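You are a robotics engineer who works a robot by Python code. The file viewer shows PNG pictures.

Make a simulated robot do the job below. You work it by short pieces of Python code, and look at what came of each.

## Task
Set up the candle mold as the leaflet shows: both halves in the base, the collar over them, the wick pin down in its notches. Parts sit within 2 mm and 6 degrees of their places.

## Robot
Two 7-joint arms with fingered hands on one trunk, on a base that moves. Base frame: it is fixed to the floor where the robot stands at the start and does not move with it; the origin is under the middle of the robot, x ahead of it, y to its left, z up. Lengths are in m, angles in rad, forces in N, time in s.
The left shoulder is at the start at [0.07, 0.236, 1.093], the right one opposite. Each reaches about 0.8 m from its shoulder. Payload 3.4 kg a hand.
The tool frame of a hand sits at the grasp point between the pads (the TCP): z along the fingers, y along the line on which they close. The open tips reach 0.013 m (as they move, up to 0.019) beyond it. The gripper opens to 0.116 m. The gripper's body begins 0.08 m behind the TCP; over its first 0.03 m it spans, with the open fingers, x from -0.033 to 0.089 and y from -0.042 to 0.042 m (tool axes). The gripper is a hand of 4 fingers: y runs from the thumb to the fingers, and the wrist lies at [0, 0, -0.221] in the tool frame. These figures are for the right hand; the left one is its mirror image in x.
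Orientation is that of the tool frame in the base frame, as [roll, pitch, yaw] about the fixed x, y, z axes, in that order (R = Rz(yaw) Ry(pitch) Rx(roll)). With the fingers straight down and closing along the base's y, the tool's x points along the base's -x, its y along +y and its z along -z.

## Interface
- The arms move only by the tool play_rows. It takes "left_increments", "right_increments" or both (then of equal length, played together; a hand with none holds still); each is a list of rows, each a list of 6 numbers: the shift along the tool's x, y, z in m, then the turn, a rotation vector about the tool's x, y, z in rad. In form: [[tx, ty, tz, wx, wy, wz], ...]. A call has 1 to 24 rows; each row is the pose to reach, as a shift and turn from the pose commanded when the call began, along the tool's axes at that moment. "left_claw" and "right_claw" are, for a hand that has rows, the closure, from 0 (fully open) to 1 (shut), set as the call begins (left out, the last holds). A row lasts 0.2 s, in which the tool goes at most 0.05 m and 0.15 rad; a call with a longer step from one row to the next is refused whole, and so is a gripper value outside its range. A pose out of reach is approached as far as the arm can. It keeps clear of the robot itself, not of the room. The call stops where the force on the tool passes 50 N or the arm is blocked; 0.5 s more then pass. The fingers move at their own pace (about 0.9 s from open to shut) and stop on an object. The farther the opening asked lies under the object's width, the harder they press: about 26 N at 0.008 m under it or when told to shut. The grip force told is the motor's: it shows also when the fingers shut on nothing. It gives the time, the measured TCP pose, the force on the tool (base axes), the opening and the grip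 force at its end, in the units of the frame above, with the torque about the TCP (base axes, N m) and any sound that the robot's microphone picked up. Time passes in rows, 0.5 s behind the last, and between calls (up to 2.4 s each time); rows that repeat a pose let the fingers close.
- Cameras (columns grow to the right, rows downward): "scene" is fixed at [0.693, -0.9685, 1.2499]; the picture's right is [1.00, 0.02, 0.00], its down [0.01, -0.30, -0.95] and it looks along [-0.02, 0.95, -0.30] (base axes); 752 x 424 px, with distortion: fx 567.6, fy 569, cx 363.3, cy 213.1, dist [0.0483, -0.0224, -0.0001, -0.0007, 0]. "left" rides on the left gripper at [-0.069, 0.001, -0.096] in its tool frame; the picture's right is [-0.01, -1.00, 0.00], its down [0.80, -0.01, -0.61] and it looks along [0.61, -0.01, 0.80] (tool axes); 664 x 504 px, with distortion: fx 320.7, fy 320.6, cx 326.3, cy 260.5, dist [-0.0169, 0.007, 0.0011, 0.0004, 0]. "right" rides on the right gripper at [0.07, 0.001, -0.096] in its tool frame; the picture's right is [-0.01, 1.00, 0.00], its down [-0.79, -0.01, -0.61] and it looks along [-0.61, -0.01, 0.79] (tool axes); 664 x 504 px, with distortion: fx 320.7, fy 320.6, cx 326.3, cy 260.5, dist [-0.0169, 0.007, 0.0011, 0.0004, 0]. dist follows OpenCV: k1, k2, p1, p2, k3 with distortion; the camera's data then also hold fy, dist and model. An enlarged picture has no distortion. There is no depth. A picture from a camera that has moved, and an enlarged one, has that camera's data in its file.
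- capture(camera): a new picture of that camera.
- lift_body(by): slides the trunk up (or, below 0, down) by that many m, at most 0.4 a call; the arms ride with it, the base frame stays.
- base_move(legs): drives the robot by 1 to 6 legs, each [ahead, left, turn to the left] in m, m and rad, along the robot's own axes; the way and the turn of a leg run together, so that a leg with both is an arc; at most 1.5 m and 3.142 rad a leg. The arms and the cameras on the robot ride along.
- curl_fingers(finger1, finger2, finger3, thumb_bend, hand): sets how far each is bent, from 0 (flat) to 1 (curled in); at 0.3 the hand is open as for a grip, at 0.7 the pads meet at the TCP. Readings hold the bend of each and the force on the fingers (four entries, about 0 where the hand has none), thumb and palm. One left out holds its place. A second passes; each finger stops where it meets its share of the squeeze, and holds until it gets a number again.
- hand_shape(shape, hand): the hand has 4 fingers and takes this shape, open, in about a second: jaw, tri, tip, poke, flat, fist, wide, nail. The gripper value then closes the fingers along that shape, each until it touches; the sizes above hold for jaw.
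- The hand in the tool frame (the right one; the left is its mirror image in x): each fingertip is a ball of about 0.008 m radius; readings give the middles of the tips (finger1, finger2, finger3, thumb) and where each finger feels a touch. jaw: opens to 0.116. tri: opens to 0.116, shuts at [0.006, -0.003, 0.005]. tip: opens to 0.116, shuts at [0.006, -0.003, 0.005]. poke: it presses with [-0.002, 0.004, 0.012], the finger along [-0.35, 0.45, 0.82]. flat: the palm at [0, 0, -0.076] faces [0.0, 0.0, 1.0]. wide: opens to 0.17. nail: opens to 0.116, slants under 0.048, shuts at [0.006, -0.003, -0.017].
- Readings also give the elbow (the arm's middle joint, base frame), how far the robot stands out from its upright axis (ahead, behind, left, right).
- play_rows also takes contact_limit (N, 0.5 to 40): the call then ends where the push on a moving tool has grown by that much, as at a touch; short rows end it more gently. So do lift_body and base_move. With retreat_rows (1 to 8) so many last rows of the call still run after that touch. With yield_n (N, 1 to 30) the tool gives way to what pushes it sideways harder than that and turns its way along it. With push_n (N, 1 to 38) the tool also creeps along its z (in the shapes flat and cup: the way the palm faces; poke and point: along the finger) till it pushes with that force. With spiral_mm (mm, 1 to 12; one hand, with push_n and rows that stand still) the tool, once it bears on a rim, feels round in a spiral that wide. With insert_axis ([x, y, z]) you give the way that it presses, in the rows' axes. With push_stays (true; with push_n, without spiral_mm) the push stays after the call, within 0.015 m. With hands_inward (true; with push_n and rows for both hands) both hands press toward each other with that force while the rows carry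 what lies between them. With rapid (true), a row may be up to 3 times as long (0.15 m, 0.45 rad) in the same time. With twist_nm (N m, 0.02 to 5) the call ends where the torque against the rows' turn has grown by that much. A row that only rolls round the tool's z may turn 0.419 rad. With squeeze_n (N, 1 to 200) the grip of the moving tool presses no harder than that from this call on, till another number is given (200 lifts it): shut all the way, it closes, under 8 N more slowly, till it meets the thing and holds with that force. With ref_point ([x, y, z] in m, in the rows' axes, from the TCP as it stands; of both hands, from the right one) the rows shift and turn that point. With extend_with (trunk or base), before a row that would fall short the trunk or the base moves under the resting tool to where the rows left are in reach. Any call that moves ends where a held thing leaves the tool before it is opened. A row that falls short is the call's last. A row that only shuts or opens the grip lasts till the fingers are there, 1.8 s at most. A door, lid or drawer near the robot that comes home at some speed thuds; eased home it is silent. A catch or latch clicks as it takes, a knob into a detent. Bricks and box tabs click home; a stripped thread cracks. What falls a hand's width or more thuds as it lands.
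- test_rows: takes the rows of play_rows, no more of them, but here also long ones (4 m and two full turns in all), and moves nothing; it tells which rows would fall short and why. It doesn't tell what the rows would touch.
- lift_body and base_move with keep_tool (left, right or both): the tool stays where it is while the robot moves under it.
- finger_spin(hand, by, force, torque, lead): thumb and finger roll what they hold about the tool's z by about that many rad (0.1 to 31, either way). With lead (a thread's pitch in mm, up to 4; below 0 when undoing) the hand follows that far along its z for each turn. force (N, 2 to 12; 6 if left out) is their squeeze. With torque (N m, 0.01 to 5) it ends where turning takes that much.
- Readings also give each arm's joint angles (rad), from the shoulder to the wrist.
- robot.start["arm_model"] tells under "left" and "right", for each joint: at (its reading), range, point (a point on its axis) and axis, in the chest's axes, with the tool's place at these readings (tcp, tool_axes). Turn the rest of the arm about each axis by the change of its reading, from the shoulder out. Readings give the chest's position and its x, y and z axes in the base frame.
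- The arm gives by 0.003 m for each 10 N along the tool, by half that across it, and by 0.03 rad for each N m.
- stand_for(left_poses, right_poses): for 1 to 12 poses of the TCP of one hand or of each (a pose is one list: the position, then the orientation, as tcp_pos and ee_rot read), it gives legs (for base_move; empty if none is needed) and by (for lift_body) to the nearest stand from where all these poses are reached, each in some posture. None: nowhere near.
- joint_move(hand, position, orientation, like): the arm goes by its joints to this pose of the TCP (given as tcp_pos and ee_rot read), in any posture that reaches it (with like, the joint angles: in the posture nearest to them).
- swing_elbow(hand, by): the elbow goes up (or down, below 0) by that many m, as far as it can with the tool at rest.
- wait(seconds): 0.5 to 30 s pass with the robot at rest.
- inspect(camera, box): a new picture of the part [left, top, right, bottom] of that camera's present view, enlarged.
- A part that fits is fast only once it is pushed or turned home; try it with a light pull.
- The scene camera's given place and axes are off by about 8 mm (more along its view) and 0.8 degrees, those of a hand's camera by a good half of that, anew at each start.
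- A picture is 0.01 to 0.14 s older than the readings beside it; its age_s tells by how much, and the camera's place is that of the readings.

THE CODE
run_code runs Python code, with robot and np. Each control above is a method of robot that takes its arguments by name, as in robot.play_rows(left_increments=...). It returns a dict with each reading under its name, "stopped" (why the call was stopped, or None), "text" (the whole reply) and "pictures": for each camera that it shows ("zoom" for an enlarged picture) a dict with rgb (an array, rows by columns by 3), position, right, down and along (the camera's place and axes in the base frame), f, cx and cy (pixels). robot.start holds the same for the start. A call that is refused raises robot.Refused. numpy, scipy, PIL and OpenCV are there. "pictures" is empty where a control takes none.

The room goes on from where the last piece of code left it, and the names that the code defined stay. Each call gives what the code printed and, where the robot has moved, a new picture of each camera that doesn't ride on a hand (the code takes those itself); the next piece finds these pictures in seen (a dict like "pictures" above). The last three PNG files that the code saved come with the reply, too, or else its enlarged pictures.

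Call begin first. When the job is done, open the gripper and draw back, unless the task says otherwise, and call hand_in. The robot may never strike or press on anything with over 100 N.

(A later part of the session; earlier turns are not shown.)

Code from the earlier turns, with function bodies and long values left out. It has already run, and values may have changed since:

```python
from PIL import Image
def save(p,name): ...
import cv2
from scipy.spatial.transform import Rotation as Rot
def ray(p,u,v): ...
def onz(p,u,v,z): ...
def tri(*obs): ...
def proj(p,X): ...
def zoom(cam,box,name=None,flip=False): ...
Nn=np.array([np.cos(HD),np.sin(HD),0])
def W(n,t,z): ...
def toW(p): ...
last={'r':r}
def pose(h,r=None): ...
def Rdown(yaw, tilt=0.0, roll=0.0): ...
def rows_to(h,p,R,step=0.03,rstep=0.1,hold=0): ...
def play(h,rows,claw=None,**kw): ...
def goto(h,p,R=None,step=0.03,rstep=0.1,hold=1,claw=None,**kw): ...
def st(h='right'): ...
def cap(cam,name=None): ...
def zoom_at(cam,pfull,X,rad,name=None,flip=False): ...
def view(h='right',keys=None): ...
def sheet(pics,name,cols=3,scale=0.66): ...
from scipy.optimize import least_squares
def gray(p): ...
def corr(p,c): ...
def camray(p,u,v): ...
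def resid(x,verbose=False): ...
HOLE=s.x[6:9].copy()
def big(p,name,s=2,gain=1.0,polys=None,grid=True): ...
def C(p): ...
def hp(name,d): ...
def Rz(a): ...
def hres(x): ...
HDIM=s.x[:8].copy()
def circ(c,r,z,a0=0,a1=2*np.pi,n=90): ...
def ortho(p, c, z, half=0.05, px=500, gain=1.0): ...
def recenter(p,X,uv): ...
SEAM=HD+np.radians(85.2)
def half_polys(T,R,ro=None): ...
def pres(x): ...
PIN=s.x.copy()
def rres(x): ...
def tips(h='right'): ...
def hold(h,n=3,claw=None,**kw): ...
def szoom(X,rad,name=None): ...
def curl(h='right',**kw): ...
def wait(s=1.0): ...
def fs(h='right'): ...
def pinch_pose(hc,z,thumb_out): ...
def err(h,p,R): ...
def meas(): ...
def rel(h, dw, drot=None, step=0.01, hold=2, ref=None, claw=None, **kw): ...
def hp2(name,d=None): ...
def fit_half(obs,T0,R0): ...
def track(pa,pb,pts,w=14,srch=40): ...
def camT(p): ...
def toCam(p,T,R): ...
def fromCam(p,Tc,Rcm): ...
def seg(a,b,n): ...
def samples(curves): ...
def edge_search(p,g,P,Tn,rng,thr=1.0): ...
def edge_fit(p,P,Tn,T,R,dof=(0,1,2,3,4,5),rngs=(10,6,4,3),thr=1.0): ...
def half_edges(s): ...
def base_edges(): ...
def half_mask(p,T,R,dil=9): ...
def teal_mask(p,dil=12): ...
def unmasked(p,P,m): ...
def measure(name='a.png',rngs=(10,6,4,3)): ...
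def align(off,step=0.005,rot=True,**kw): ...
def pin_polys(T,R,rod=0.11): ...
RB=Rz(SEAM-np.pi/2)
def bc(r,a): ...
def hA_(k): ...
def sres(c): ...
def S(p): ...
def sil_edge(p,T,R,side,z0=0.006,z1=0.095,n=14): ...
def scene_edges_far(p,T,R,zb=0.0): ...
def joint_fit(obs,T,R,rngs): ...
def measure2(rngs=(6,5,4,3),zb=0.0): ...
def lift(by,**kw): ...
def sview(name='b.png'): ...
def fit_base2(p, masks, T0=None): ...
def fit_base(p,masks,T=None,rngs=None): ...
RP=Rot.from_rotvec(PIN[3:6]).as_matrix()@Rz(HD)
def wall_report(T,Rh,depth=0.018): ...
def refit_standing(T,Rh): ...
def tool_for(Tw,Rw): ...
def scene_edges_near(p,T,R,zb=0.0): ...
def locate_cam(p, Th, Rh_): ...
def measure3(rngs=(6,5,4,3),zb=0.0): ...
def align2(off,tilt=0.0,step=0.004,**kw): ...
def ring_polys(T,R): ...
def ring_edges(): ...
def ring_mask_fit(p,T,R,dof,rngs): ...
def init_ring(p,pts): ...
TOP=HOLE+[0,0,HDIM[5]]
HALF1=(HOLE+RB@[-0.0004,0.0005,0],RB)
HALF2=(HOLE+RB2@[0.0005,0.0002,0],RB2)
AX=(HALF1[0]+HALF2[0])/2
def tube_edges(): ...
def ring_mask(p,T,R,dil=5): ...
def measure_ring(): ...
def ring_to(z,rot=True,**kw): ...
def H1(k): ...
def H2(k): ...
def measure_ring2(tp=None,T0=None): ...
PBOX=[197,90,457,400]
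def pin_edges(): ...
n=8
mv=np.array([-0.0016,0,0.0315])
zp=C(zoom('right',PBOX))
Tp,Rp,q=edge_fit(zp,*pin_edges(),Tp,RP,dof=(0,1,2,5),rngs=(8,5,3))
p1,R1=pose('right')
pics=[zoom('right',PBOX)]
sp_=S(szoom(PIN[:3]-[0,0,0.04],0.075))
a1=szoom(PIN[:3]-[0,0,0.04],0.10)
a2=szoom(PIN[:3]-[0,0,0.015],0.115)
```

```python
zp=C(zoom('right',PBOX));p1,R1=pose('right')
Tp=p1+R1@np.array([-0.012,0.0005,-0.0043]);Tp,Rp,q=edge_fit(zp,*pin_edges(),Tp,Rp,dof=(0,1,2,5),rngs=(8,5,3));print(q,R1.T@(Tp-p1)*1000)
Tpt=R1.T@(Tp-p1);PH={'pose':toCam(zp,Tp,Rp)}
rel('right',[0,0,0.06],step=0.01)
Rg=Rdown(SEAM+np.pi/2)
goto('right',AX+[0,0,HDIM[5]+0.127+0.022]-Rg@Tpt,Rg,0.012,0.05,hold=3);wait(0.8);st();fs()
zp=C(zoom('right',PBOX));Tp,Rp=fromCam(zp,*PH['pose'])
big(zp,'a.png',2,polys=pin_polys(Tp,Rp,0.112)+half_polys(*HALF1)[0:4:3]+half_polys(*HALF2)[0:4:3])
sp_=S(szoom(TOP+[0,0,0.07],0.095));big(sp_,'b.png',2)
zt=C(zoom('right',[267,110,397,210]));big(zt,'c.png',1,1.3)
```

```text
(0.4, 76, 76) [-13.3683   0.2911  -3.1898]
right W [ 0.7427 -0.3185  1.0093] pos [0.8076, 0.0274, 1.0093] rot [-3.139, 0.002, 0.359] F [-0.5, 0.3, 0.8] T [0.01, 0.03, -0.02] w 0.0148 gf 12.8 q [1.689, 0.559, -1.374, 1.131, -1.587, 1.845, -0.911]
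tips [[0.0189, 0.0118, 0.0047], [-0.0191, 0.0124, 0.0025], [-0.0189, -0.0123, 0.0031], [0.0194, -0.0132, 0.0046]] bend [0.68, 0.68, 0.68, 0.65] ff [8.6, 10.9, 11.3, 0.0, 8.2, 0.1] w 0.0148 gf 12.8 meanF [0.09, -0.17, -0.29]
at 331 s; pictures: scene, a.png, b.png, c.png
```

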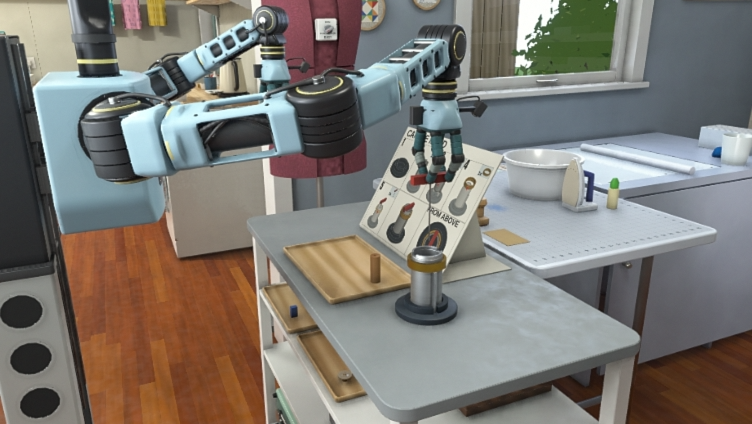

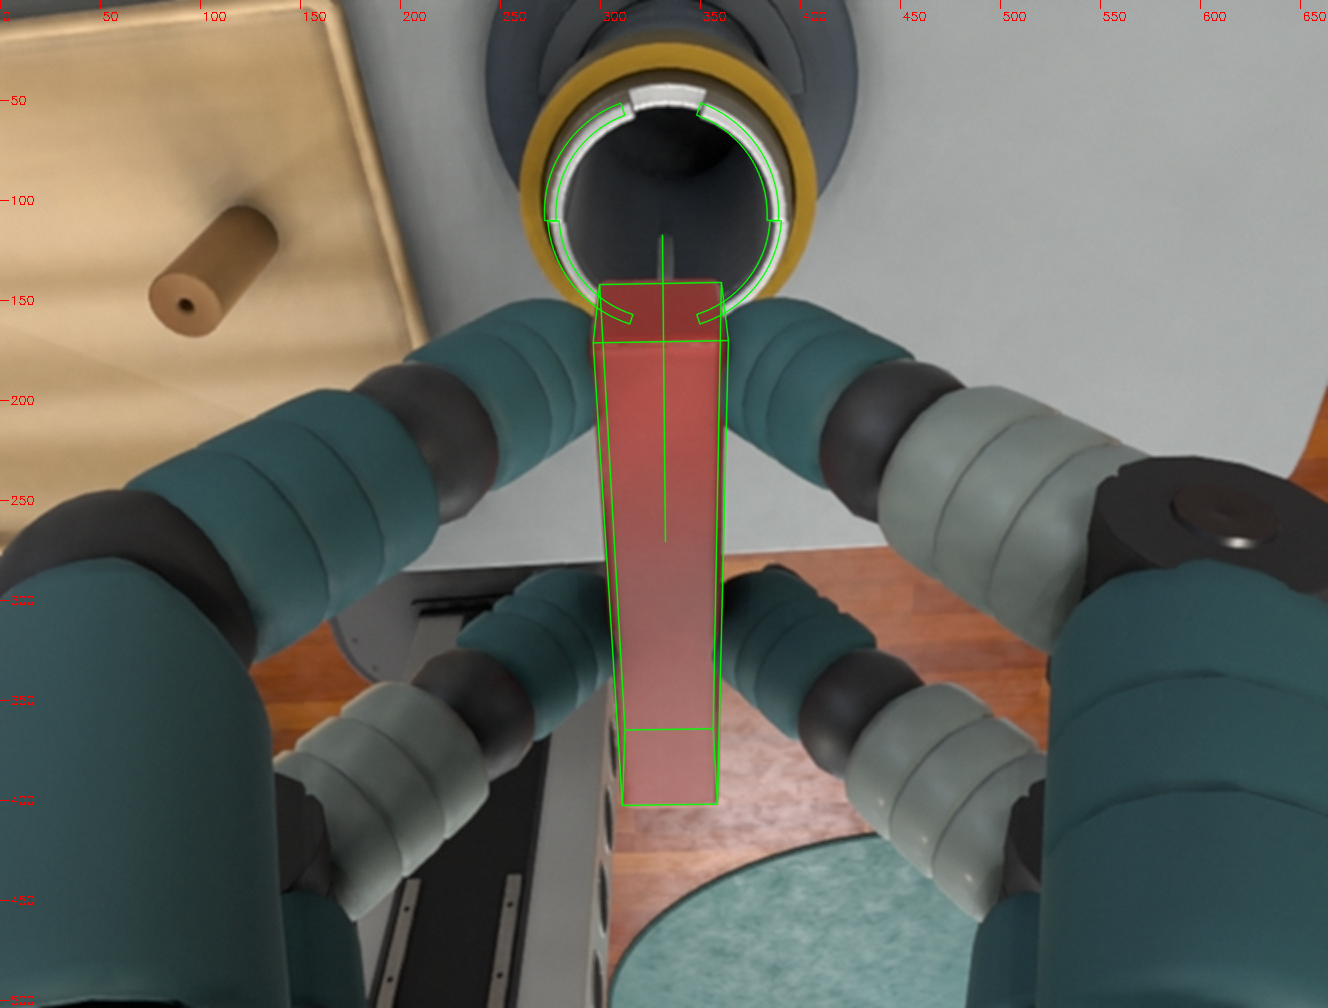

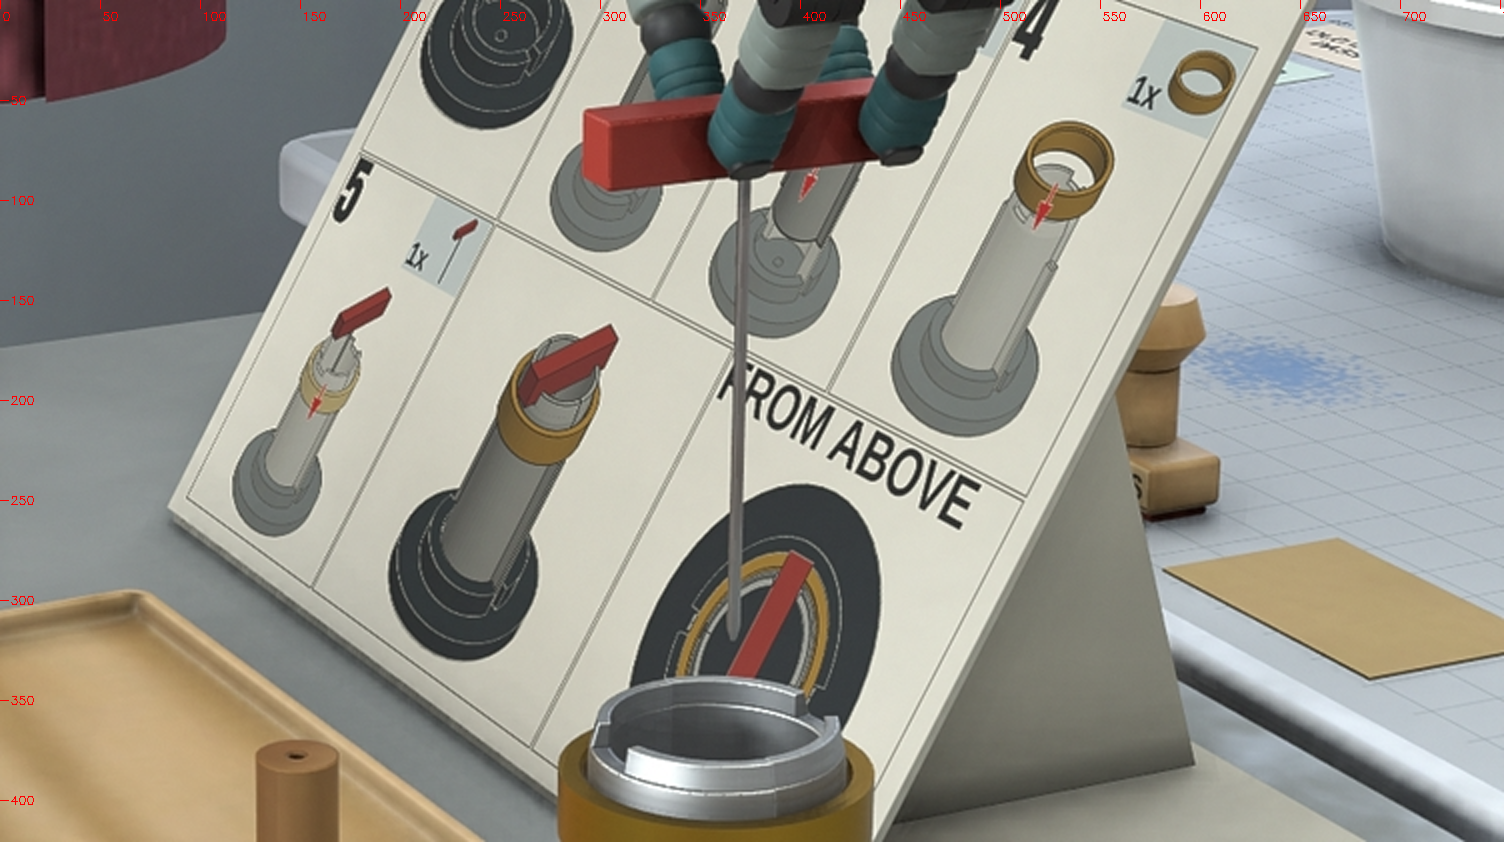

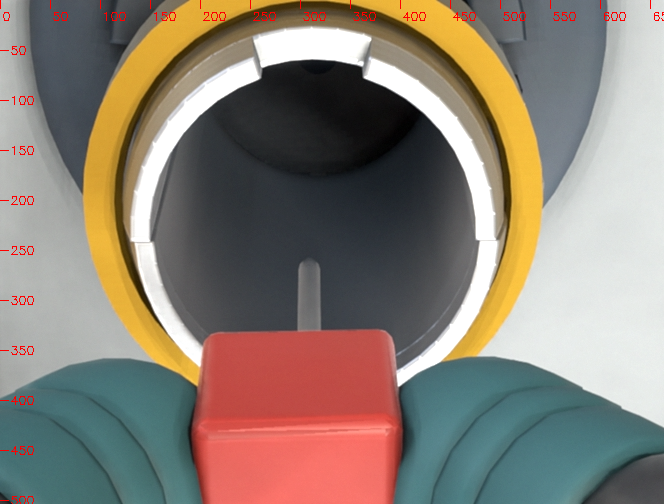

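```python
tpts=[(H1('ti+'),(152,240)),(H1('to+'),(133,239)),(H1('ti-'),(477,239)),(H1('to-'),(497,238)),(H1('ni+'),(261,78)),(H1('ni-'),(363,76))]
s=least_squares(lambda x:np.r_[np.concatenate([proj(zt,X+x)[0]-uv for X,uv in tpts]),x[2]/0.001],np.zeros(3),x_scale=0.001);dsh=s.x;print(toW(dsh)*1000,np.round(s.fun,1))
def shifted(p,d): q=dict(p);q['position']=p['position']-d;return q
zt2,zp2=shifted(zt,dsh),shifted(zp,dsh)
a,b,c=PIN[6]/2,PIN[7]/2,PIN[8]
P,Tn=pin_edges();Tq,Rq,q=edge_fit(zp2,P,Tn,*fromCam(zp2,*PH['pose']),rngs=(4,3));g=cv2.GaussianBlur(np.asarray(zp2['rgb']).astype(np.float32),(0,0),1.0)
qq,nr,ok=edge_search(zp2,g,P@Rq.T+Tq,Tn@Rq.T,3)
spt=[([-a,b,0],(292,54.5)),([-a,-b,0],(304.5,61.5)),([-a,-b,-c],(304.5,95.5)),([-a,b,-c],(292,88))]
def pf_(x):
    R=Rot.from_rotvec(x[3:6]).as_matrix()@Rq;T=x[:3];tip=T+R@[0,0,-x[6]]
    o=[proj(sp_,T+R@np.array(X))[0]-uv for X,uv in spt]+[3*(proj(sp_,tip)[0]-(366.5,320.5)),1.5*(proj(zt2,tip)[0]-(309.5,259))*[1,0.3]]
    o.append([3*(proj(sp_,T+R@[0,0,-0.019])[0][0]-372)])
    o.append(0.3*np.sum((proj(zp2,P[ok]@R.T+T)-qq[ok])*nr[ok],1));return np.concatenate(o)
s=least_squares(pf_,np.r_[Tq,0,0,0,0.127],x_scale=0.001,loss='soft_l1');x=s.x;print(np.round(s.fun[:13],1),'len',x[6])
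Tp=x[:3];Rp=Rot.from_rotvec(x[3:6]).as_matrix()@Rq;LP=x[6];tip=Tp+Rp@[0,0,-LP]
print('bar rel hole',RB.T@(Tp-HOLE)*1000,'tip',RB.T@(tip-HOLE)*1000,'rot',np.degrees(Rot.from_matrix(RB.T@Rp).as_rotvec()))
PH['pose']=toCam(zp2,Tp,Rp)
print('tube centre in scene',proj(sp_,AX+[0,0,HDIM[5]])*2)
big(sp_,'b.png',2,polys=pin_polys(Tp,Rp,LP-c)+half_polys(*HALF1)[0:4:3]+half_polys(*HALF2)[0:4:3])
```

```text
[-0.6016 -1.8385 -0.3048] [-0.9 -0.7  0.7  0.3 -0.2 -0.  -2.7  0.9 -2.8 -1.1  5.8  0.7 -0.3]
[ 0.1  0.4  0.8  0.6  0.2 -0.8 -0.4 -0.9  0.2  0.2 -0.1  1.9  1.9] len 0.12690147070461666
bar rel hole [  2.6809   0.0071 254.5005] tip [  2.9964   0.9604 127.603 ] rot [ 0.4295 -0.1453  0.7615]
tube centre in scene [[718.9844 723.5451]]
at 331 s; pictures: b.png
```

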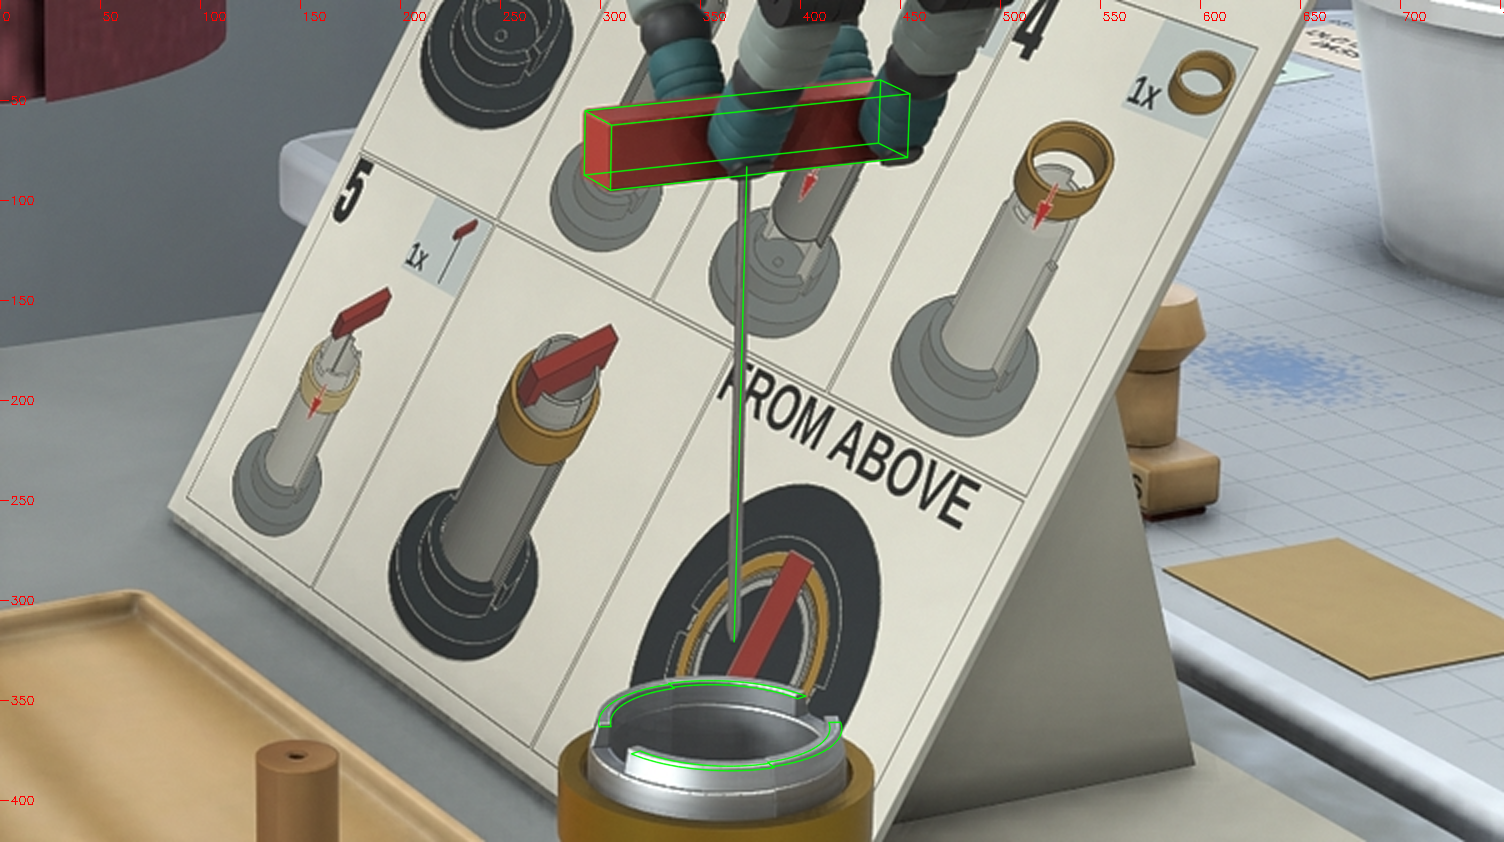

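```python
rv=Rot.from_matrix(RB@Rp.T).as_rotvec()*0.8
d=HOLE+[0,0,0.125]-tip
rel('right',d,rv,step=0.002,ref=tip+dsh)
rel('right',[0,0,-0.06],step=0.006,contact_limit=2)
rel('right',[0,0,-0.057],step=0.005,contact_limit=2);wait(0.6);st();fs()
zp=C(zoom('right',PBOX));Tq,Rq=fromCam(zp,*PH['pose'])
big(zp,'a.png',2,polys=pin_polys(Tq,Rq,0.112)+half_polys(*HALF1)[0:4:3]+half_polys(*HALF2)[0:4:3])
sp_=S(szoom(TOP+[0,0,0.0],0.06));big(sp_,'b.png',2)
```

```text
right W [ 0.739  -0.3202  0.8898] pos [0.805, 0.0242, 0.8898] rot [-3.139, 0.003, 0.342] F [0.8, -0.7, -0.1] T [-0.01, -0.02, -0.01] w 0.015 gf 13.6 q [1.484, 0.627, -1.435, 1.25, -1.663, 1.628, -0.86]
tips [[0.0193, 0.0119, 0.0031], [-0.0191, 0.0124, 0.0025], [-0.0194, -0.0123, 0.0029], [0.0186, -0.0133, 0.0037]] bend [0.68, 0.68, 0.68, 0.65] ff [9.6, 11.1, 11.2, 0.0, 9.6, 0.0] w 0.015 gf 13.6 meanF [0.12, -0.12, -0.28]
at 339 s; pictures: scene, a.png, b.png
```

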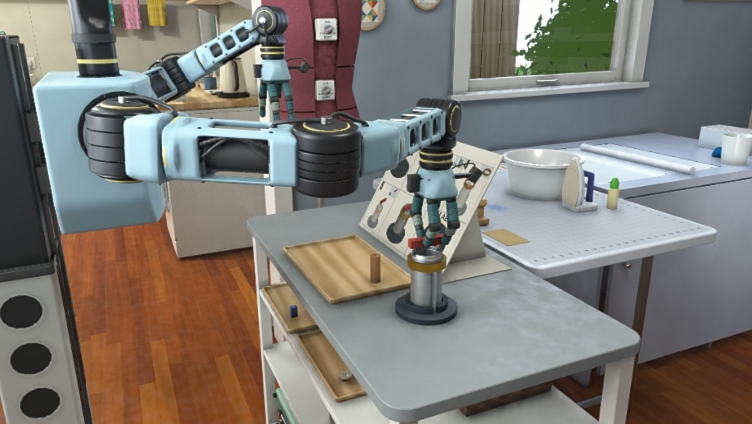

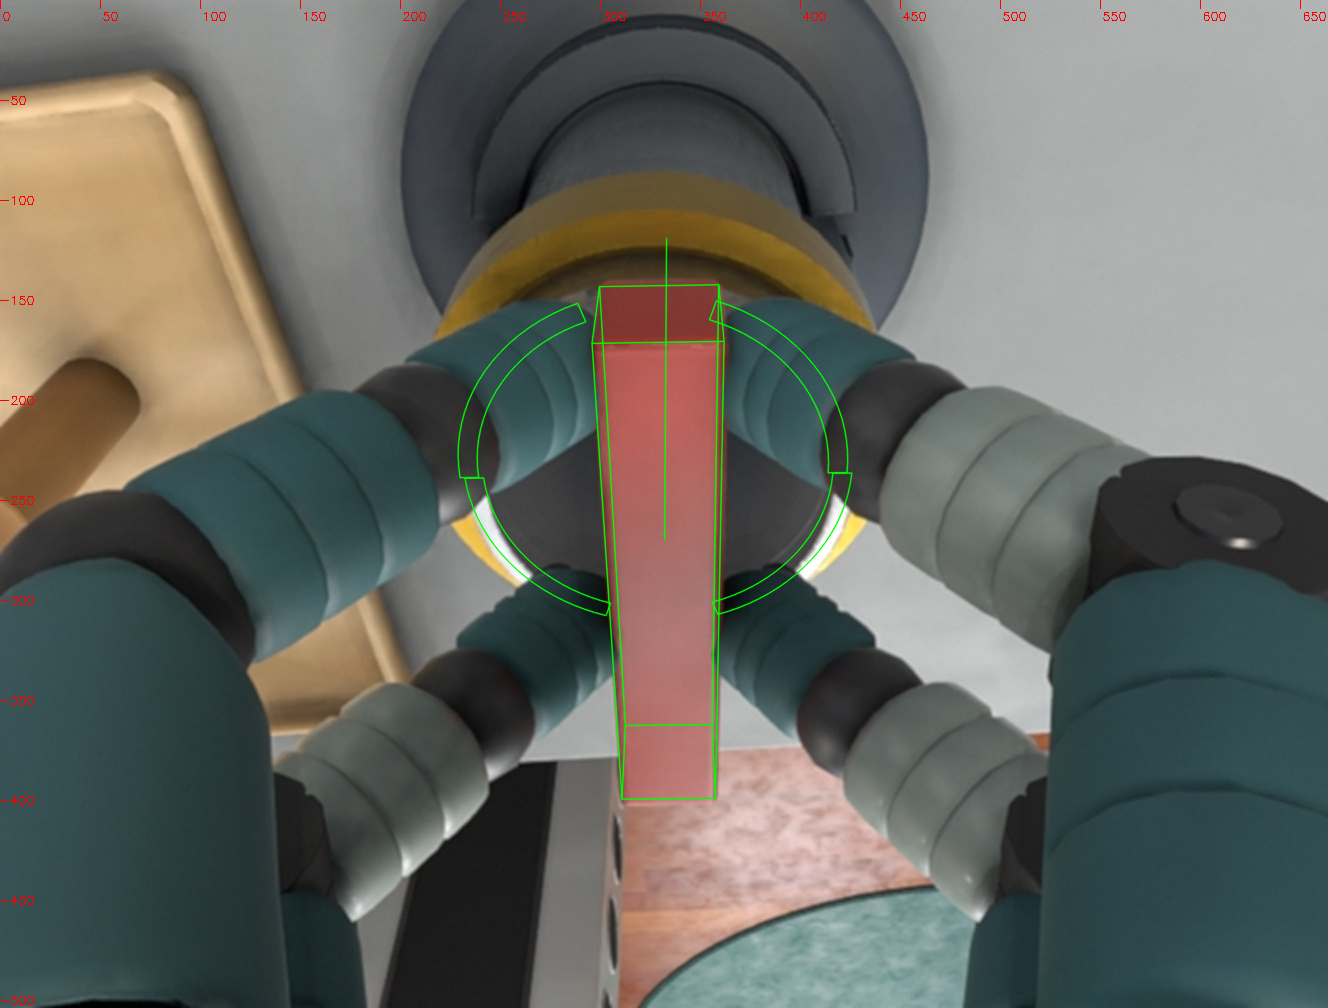

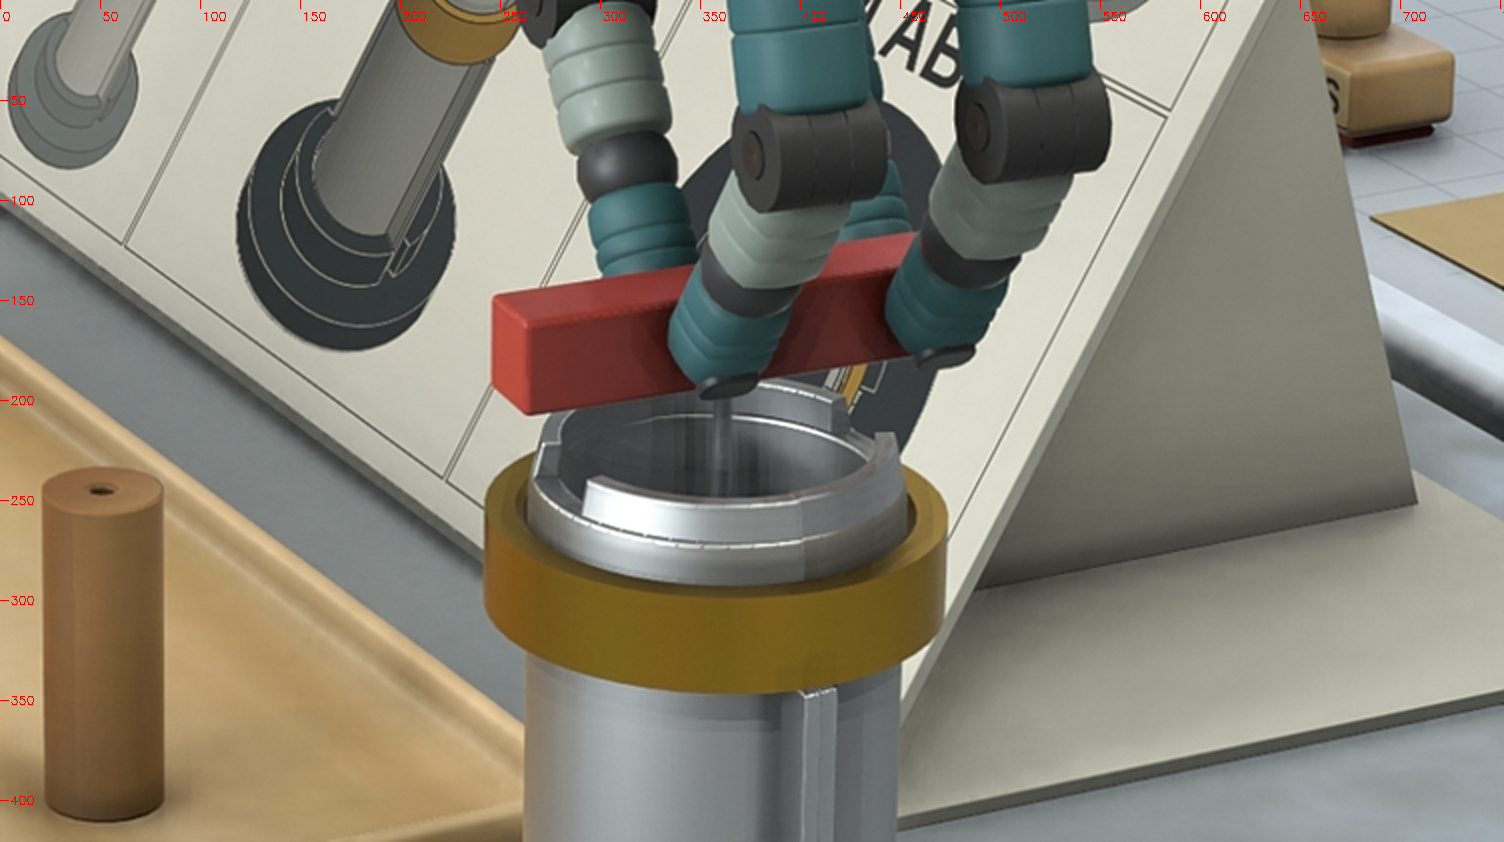

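```python
rel('right',RB@[-0.0004,0,-0.0095],step=0.0012,contact_limit=1.5);wait(0.6);st();fs()
z6=C(zoom('right',[272,135,382,220]));big(z6,'a.png',2,1.3)
sp_=S(szoom(TOP+[0,0,0.0],0.06));big(sp_,'b.png',2)
zp=C(zoom('right',[197,60,457,360]));big(zp,'c.png',2,1.2)
```

```text
right W [ 0.7399 -0.3195  0.8798] pos [0.8055, 0.0253, 0.8798] rot [-3.139, 0.003, 0.342] F [0.2, 0.1, 0.3] T [-0.01, 0.02, -0.02] w 0.015 gf 13.6 q [1.466, 0.627, -1.44, 1.246, -1.67, 1.609, -0.862]
tips [[0.0193, 0.0119, 0.0031], [-0.0191, 0.0124, 0.0025], [-0.0194, -0.0123, 0.0029], [0.0186, -0.0133, 0.0037]] bend [0.68, 0.68, 0.68, 0.65] ff [9.5, 10.9, 11.2, 0.0, 9.6, 0.0] w 0.015 gf 13.6 meanF [-0.3, -0.17, -0.42]
at 342 s; pictures: scene, a.png, b.png, c.png
```

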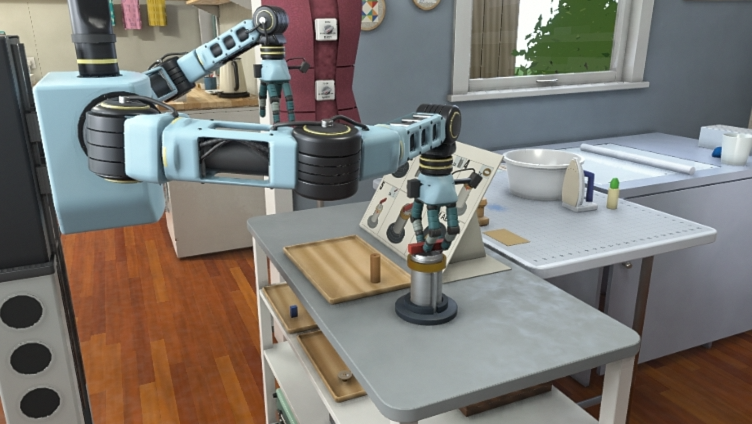

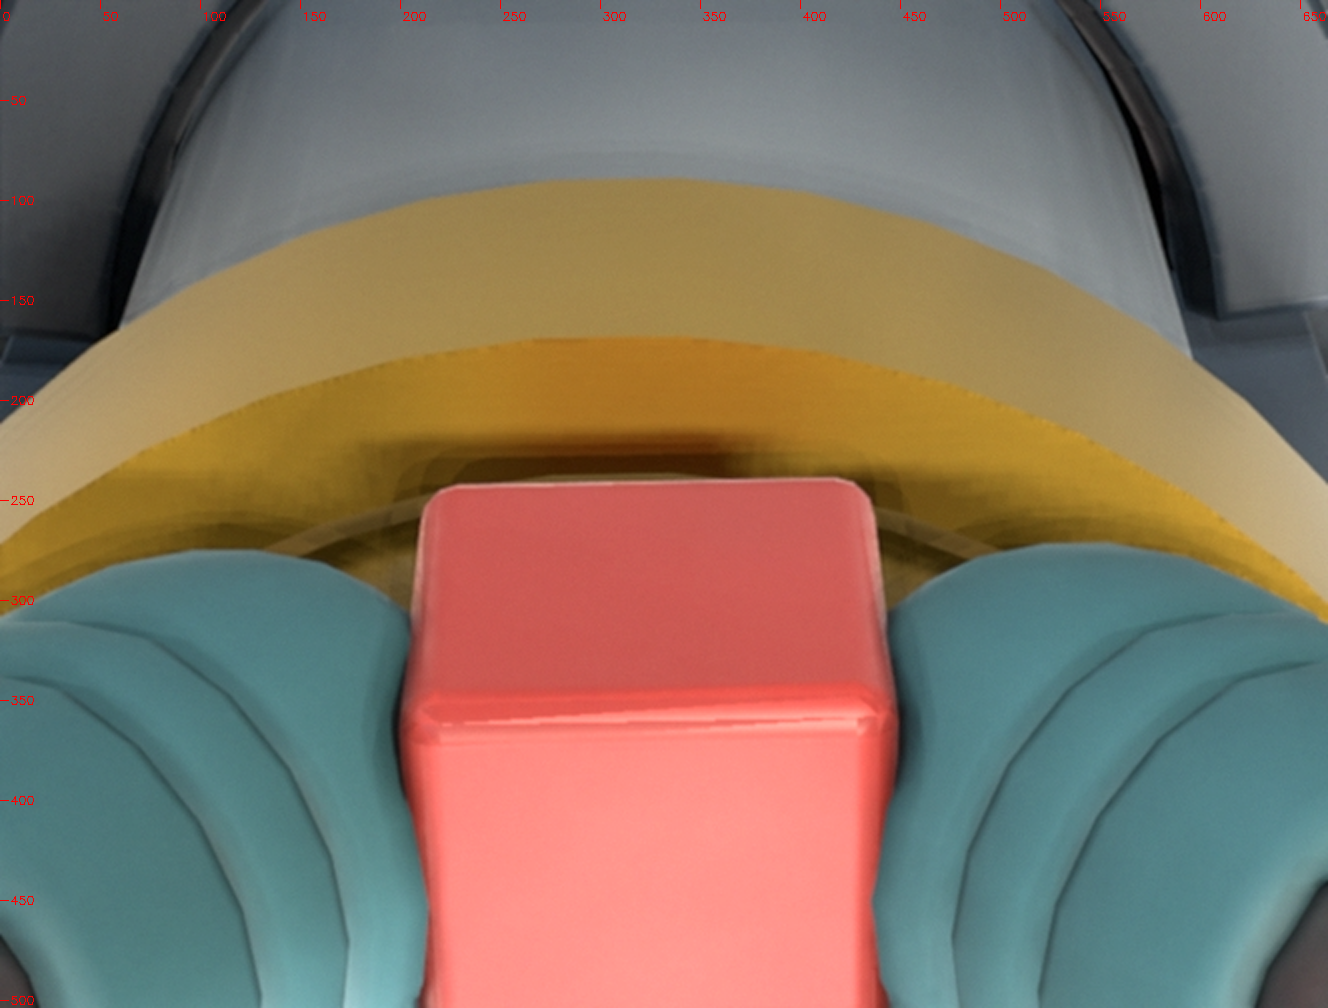

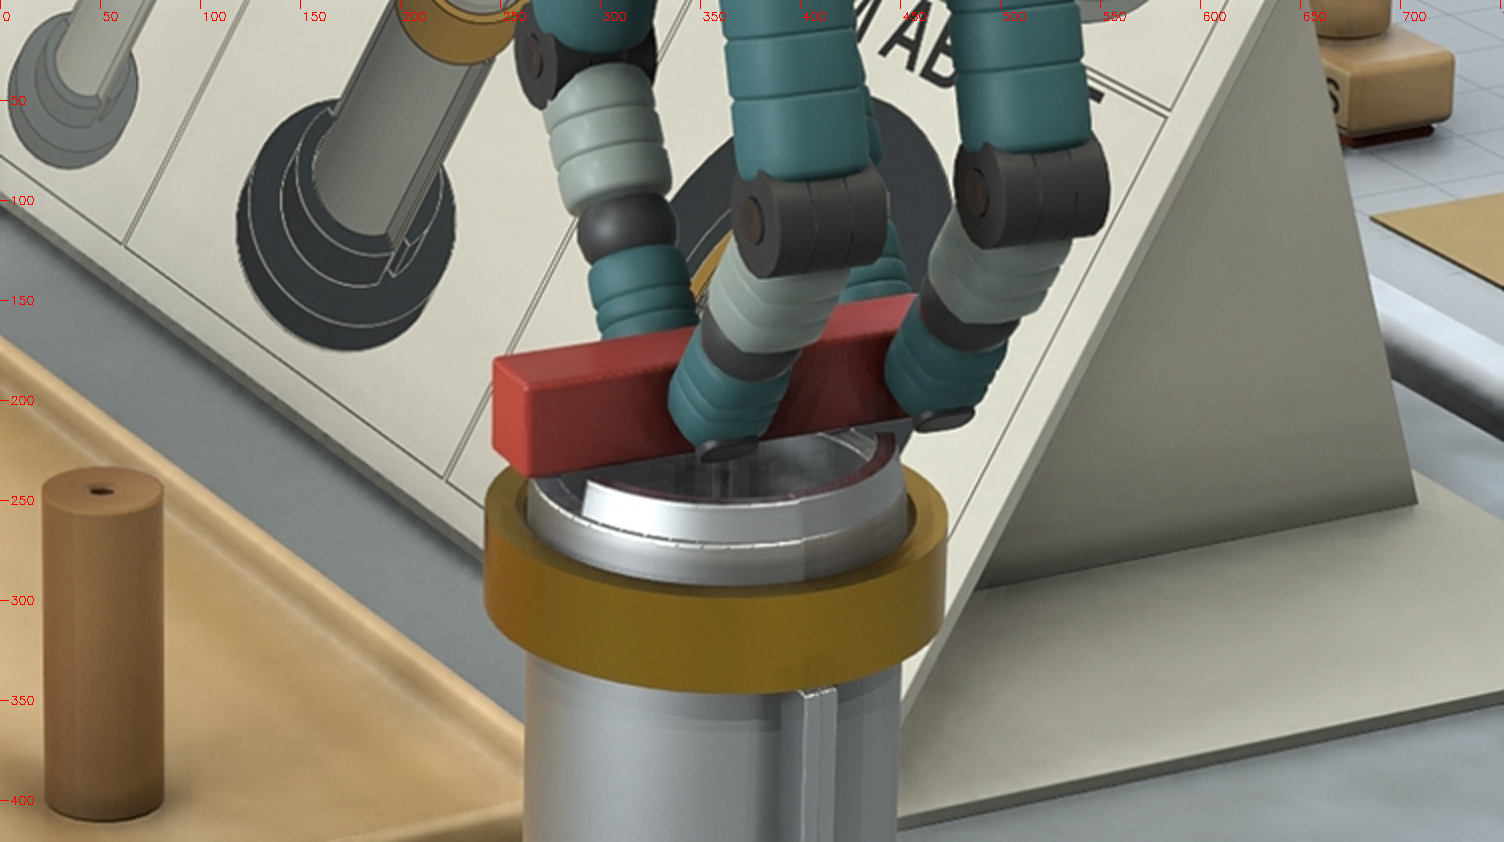

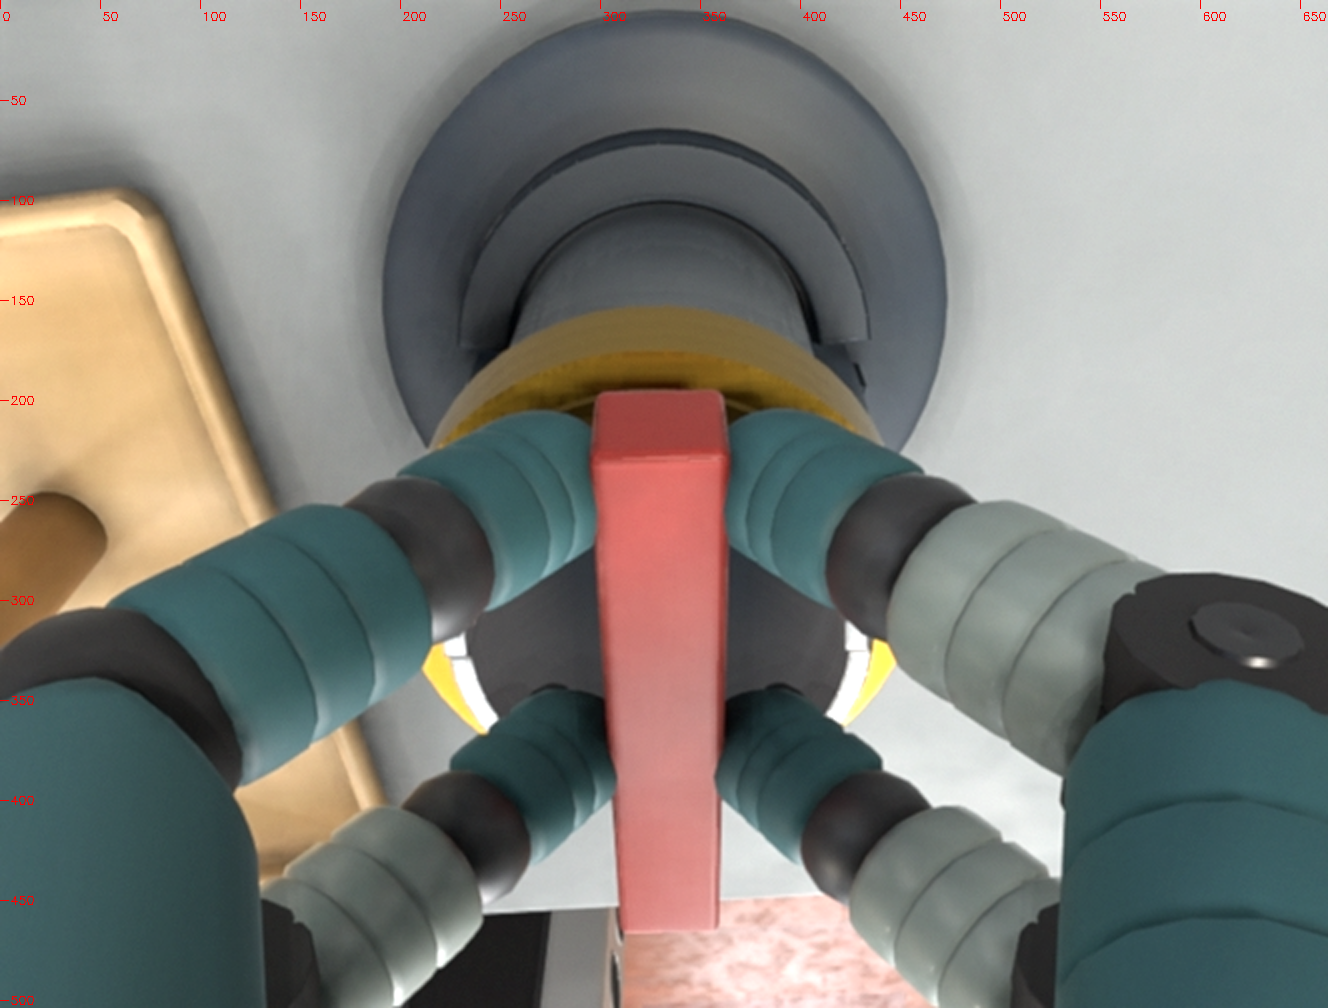

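```python
rel('right',RB@[-0.0002,0.0007,0],step=0.001)
rel('right',[0,0,-0.006],step=0.001,contact_limit=2.0);wait(0.8);st();fs()
sp_=S(szoom(TOP+[0,0,0.0],0.06));big(sp_,'b.png',2)
zp=C(zoom('right',[197,60,457,360]));big(zp,'c.png',2,1.2)
```

```text
right W [ 0.7391 -0.3189  0.8736] pos [0.8045, 0.0255, 0.8736] rot [-3.139, 0.005, 0.342] F [-0.1, -0.5, 0.1] T [-0.04, -0.01, -0.01] w 0.015 gf 12.9 q [1.457, 0.623, -1.443, 1.244, -1.676, 1.599, -0.86]
tips [[0.0193, 0.0119, 0.0031], [-0.0191, 0.0124, 0.0025], [-0.0194, -0.0123, 0.0029], [0.0186, -0.0133, 0.0037]] bend [0.68, 0.68, 0.68, 0.65] ff [9.6, 11.3, 11.3, 0.0, 9.7, 0.0] w 0.015 gf 12.9 meanF [0.11, -0.05, -0.49]
at 345 s; pictures: scene, b.png, c.png
```

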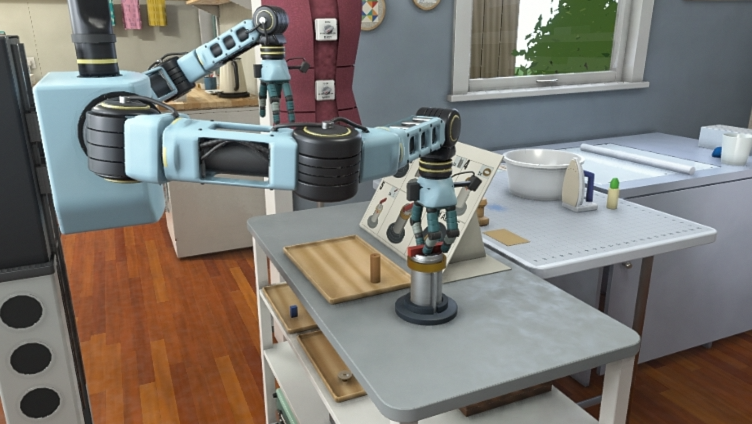

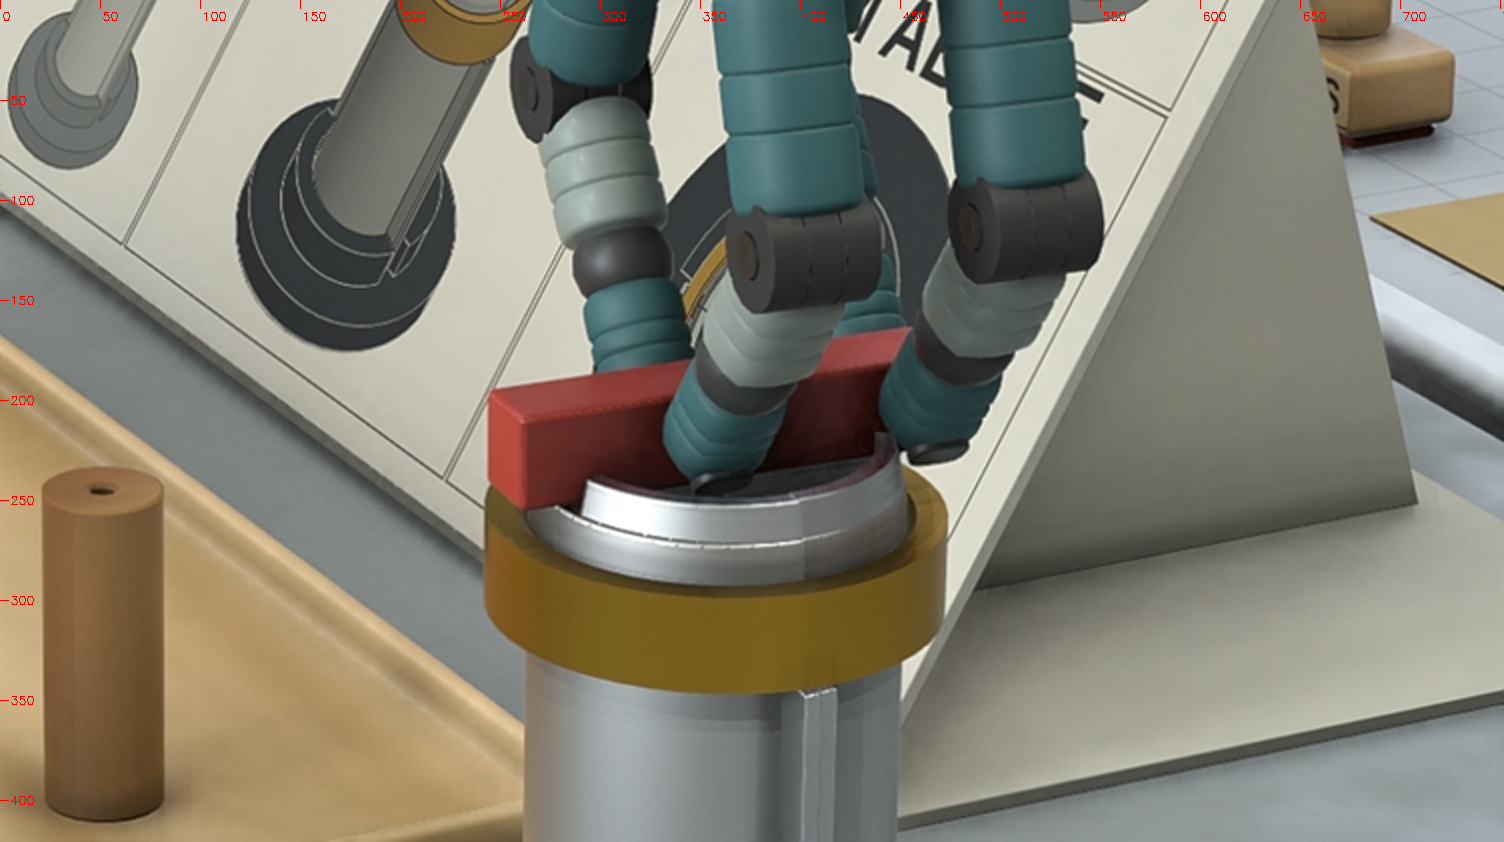

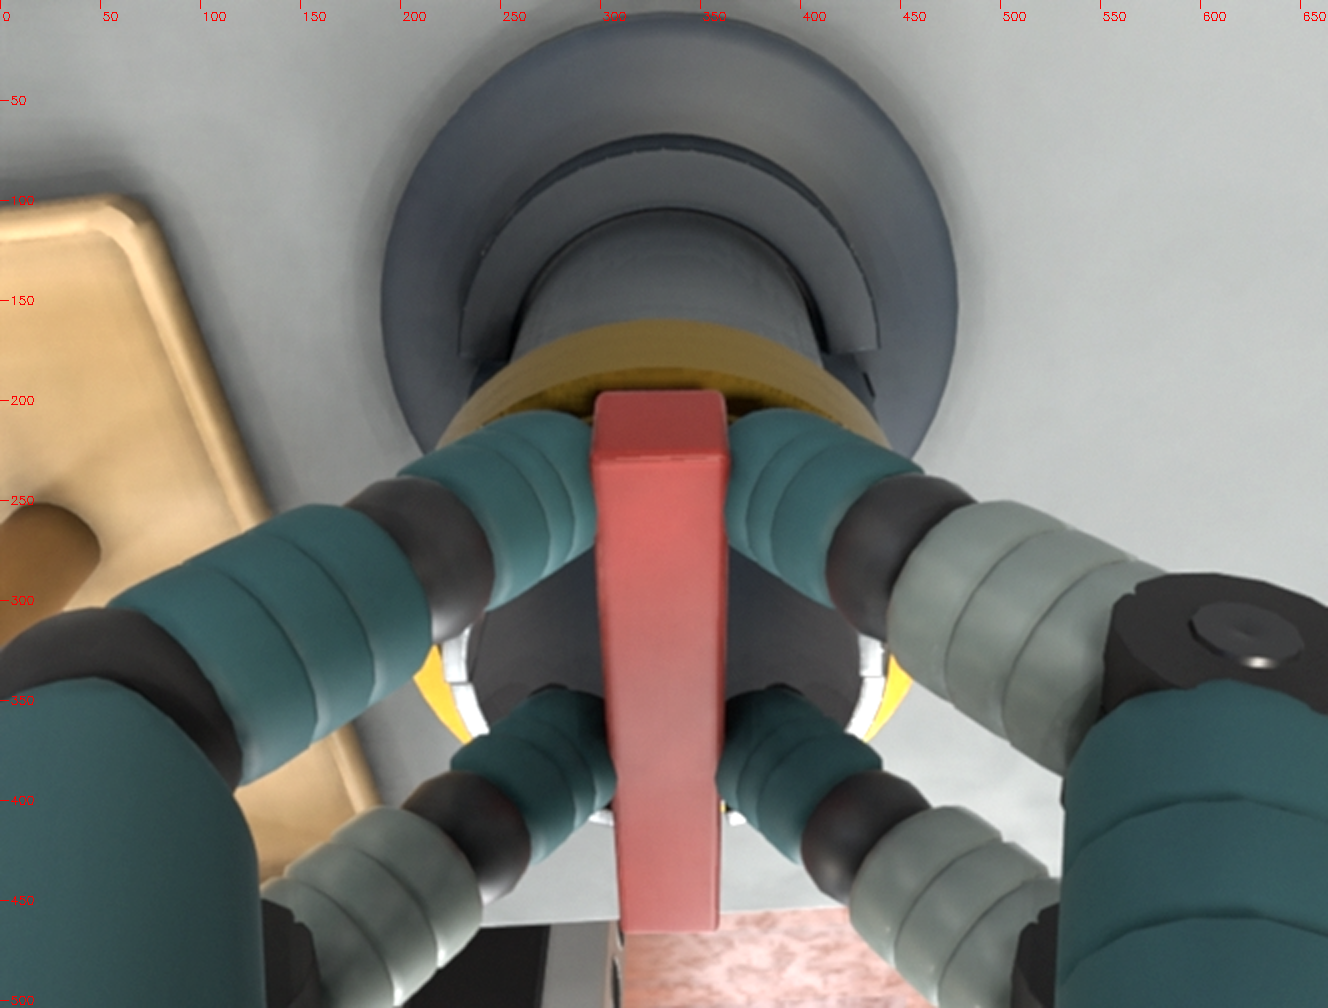

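```python
for k in range(5):
    if last['r']['right_mean force'][2]<0.7:
        rel('right',[0,0,-0.001],step=0.0005,contact_limit=2.5);wait(0.8);st();print(last['r']['right_mean force'])
fs();print(last['r'].get('right_touch'))
sp_=S(szoom(TOP+[0,0,0.0],0.06));big(sp_,'b.png',2,polys=pin_polys(HOLE+[0,0,HDIM[5]-HDIM[7]+PIN[8]],RB,0.01))
zoom('right',[197,60,457,360],'a.png');
```

```text
right W [ 0.741  -0.3179  0.8725] pos [0.8058, 0.0272, 0.8725] rot [-3.139, 0.005, 0.342] F [0.0, -0.2, 0.0] T [0.0, -0.03, -0.03] w 0.0146 gf 12.7 q [1.456, 0.623, -1.445, 1.243, -1.676, 1.595, -0.862]
[-0.6, 0.13, -0.23]
STOPPED: stopped in row 4 (right hand): the force on the tool changed by as much as was asked; the commanded pose now lies on the row's line, as far along as the tool got
right W [ 0.741  -0.3194  0.8726] pos [0.8065, 0.0258, 0.8726] rot [-3.139, 0.003, 0.342] F [-1.0, 0.5, 0.6] T [-0.01, 0.0, -0.03] w 0.0148 gf 12.8 q [1.454, 0.625, -1.443, 1.244, -1.676, 1.595, -0.86]
[-0.48, 0.21, -0.37]
right W [ 0.7404 -0.3186  0.8723] pos [0.8056, 0.0263, 0.8723] rot [-3.139, 0.005, 0.342] F [0.7, -1.1, 1.8] T [-0.02, 0.0, 0.01] w 0.0148 gf 12.8 q [1.454, 0.621, -1.445, 1.241, -1.677, 1.595, -0.862]
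[0.25, -0.59, 1.49]
tips [[0.0193, 0.0119, 0.0031], [-0.0191, 0.0124, 0.0025], [-0.0194, -0.0123, 0.0029], [0.0179, -0.0132, 0.0042]] bend [0.68, 0.68, 0.68, 0.65] ff [9.1, 10.6, 10.5, 0.0, 8.5, 0.0] w 0.0148 gf 12.8 meanF [0.25, -0.59, 1.49]
[[0.0174, 0.0056, 0.0027], [-0.0195, 0.0068, 0.0027], [-0.0178, -0.0072, 0.0027], [0.0189, -0.0072, 0.0035]]
at 351 s; pictures: scene, b.png, a.png
```

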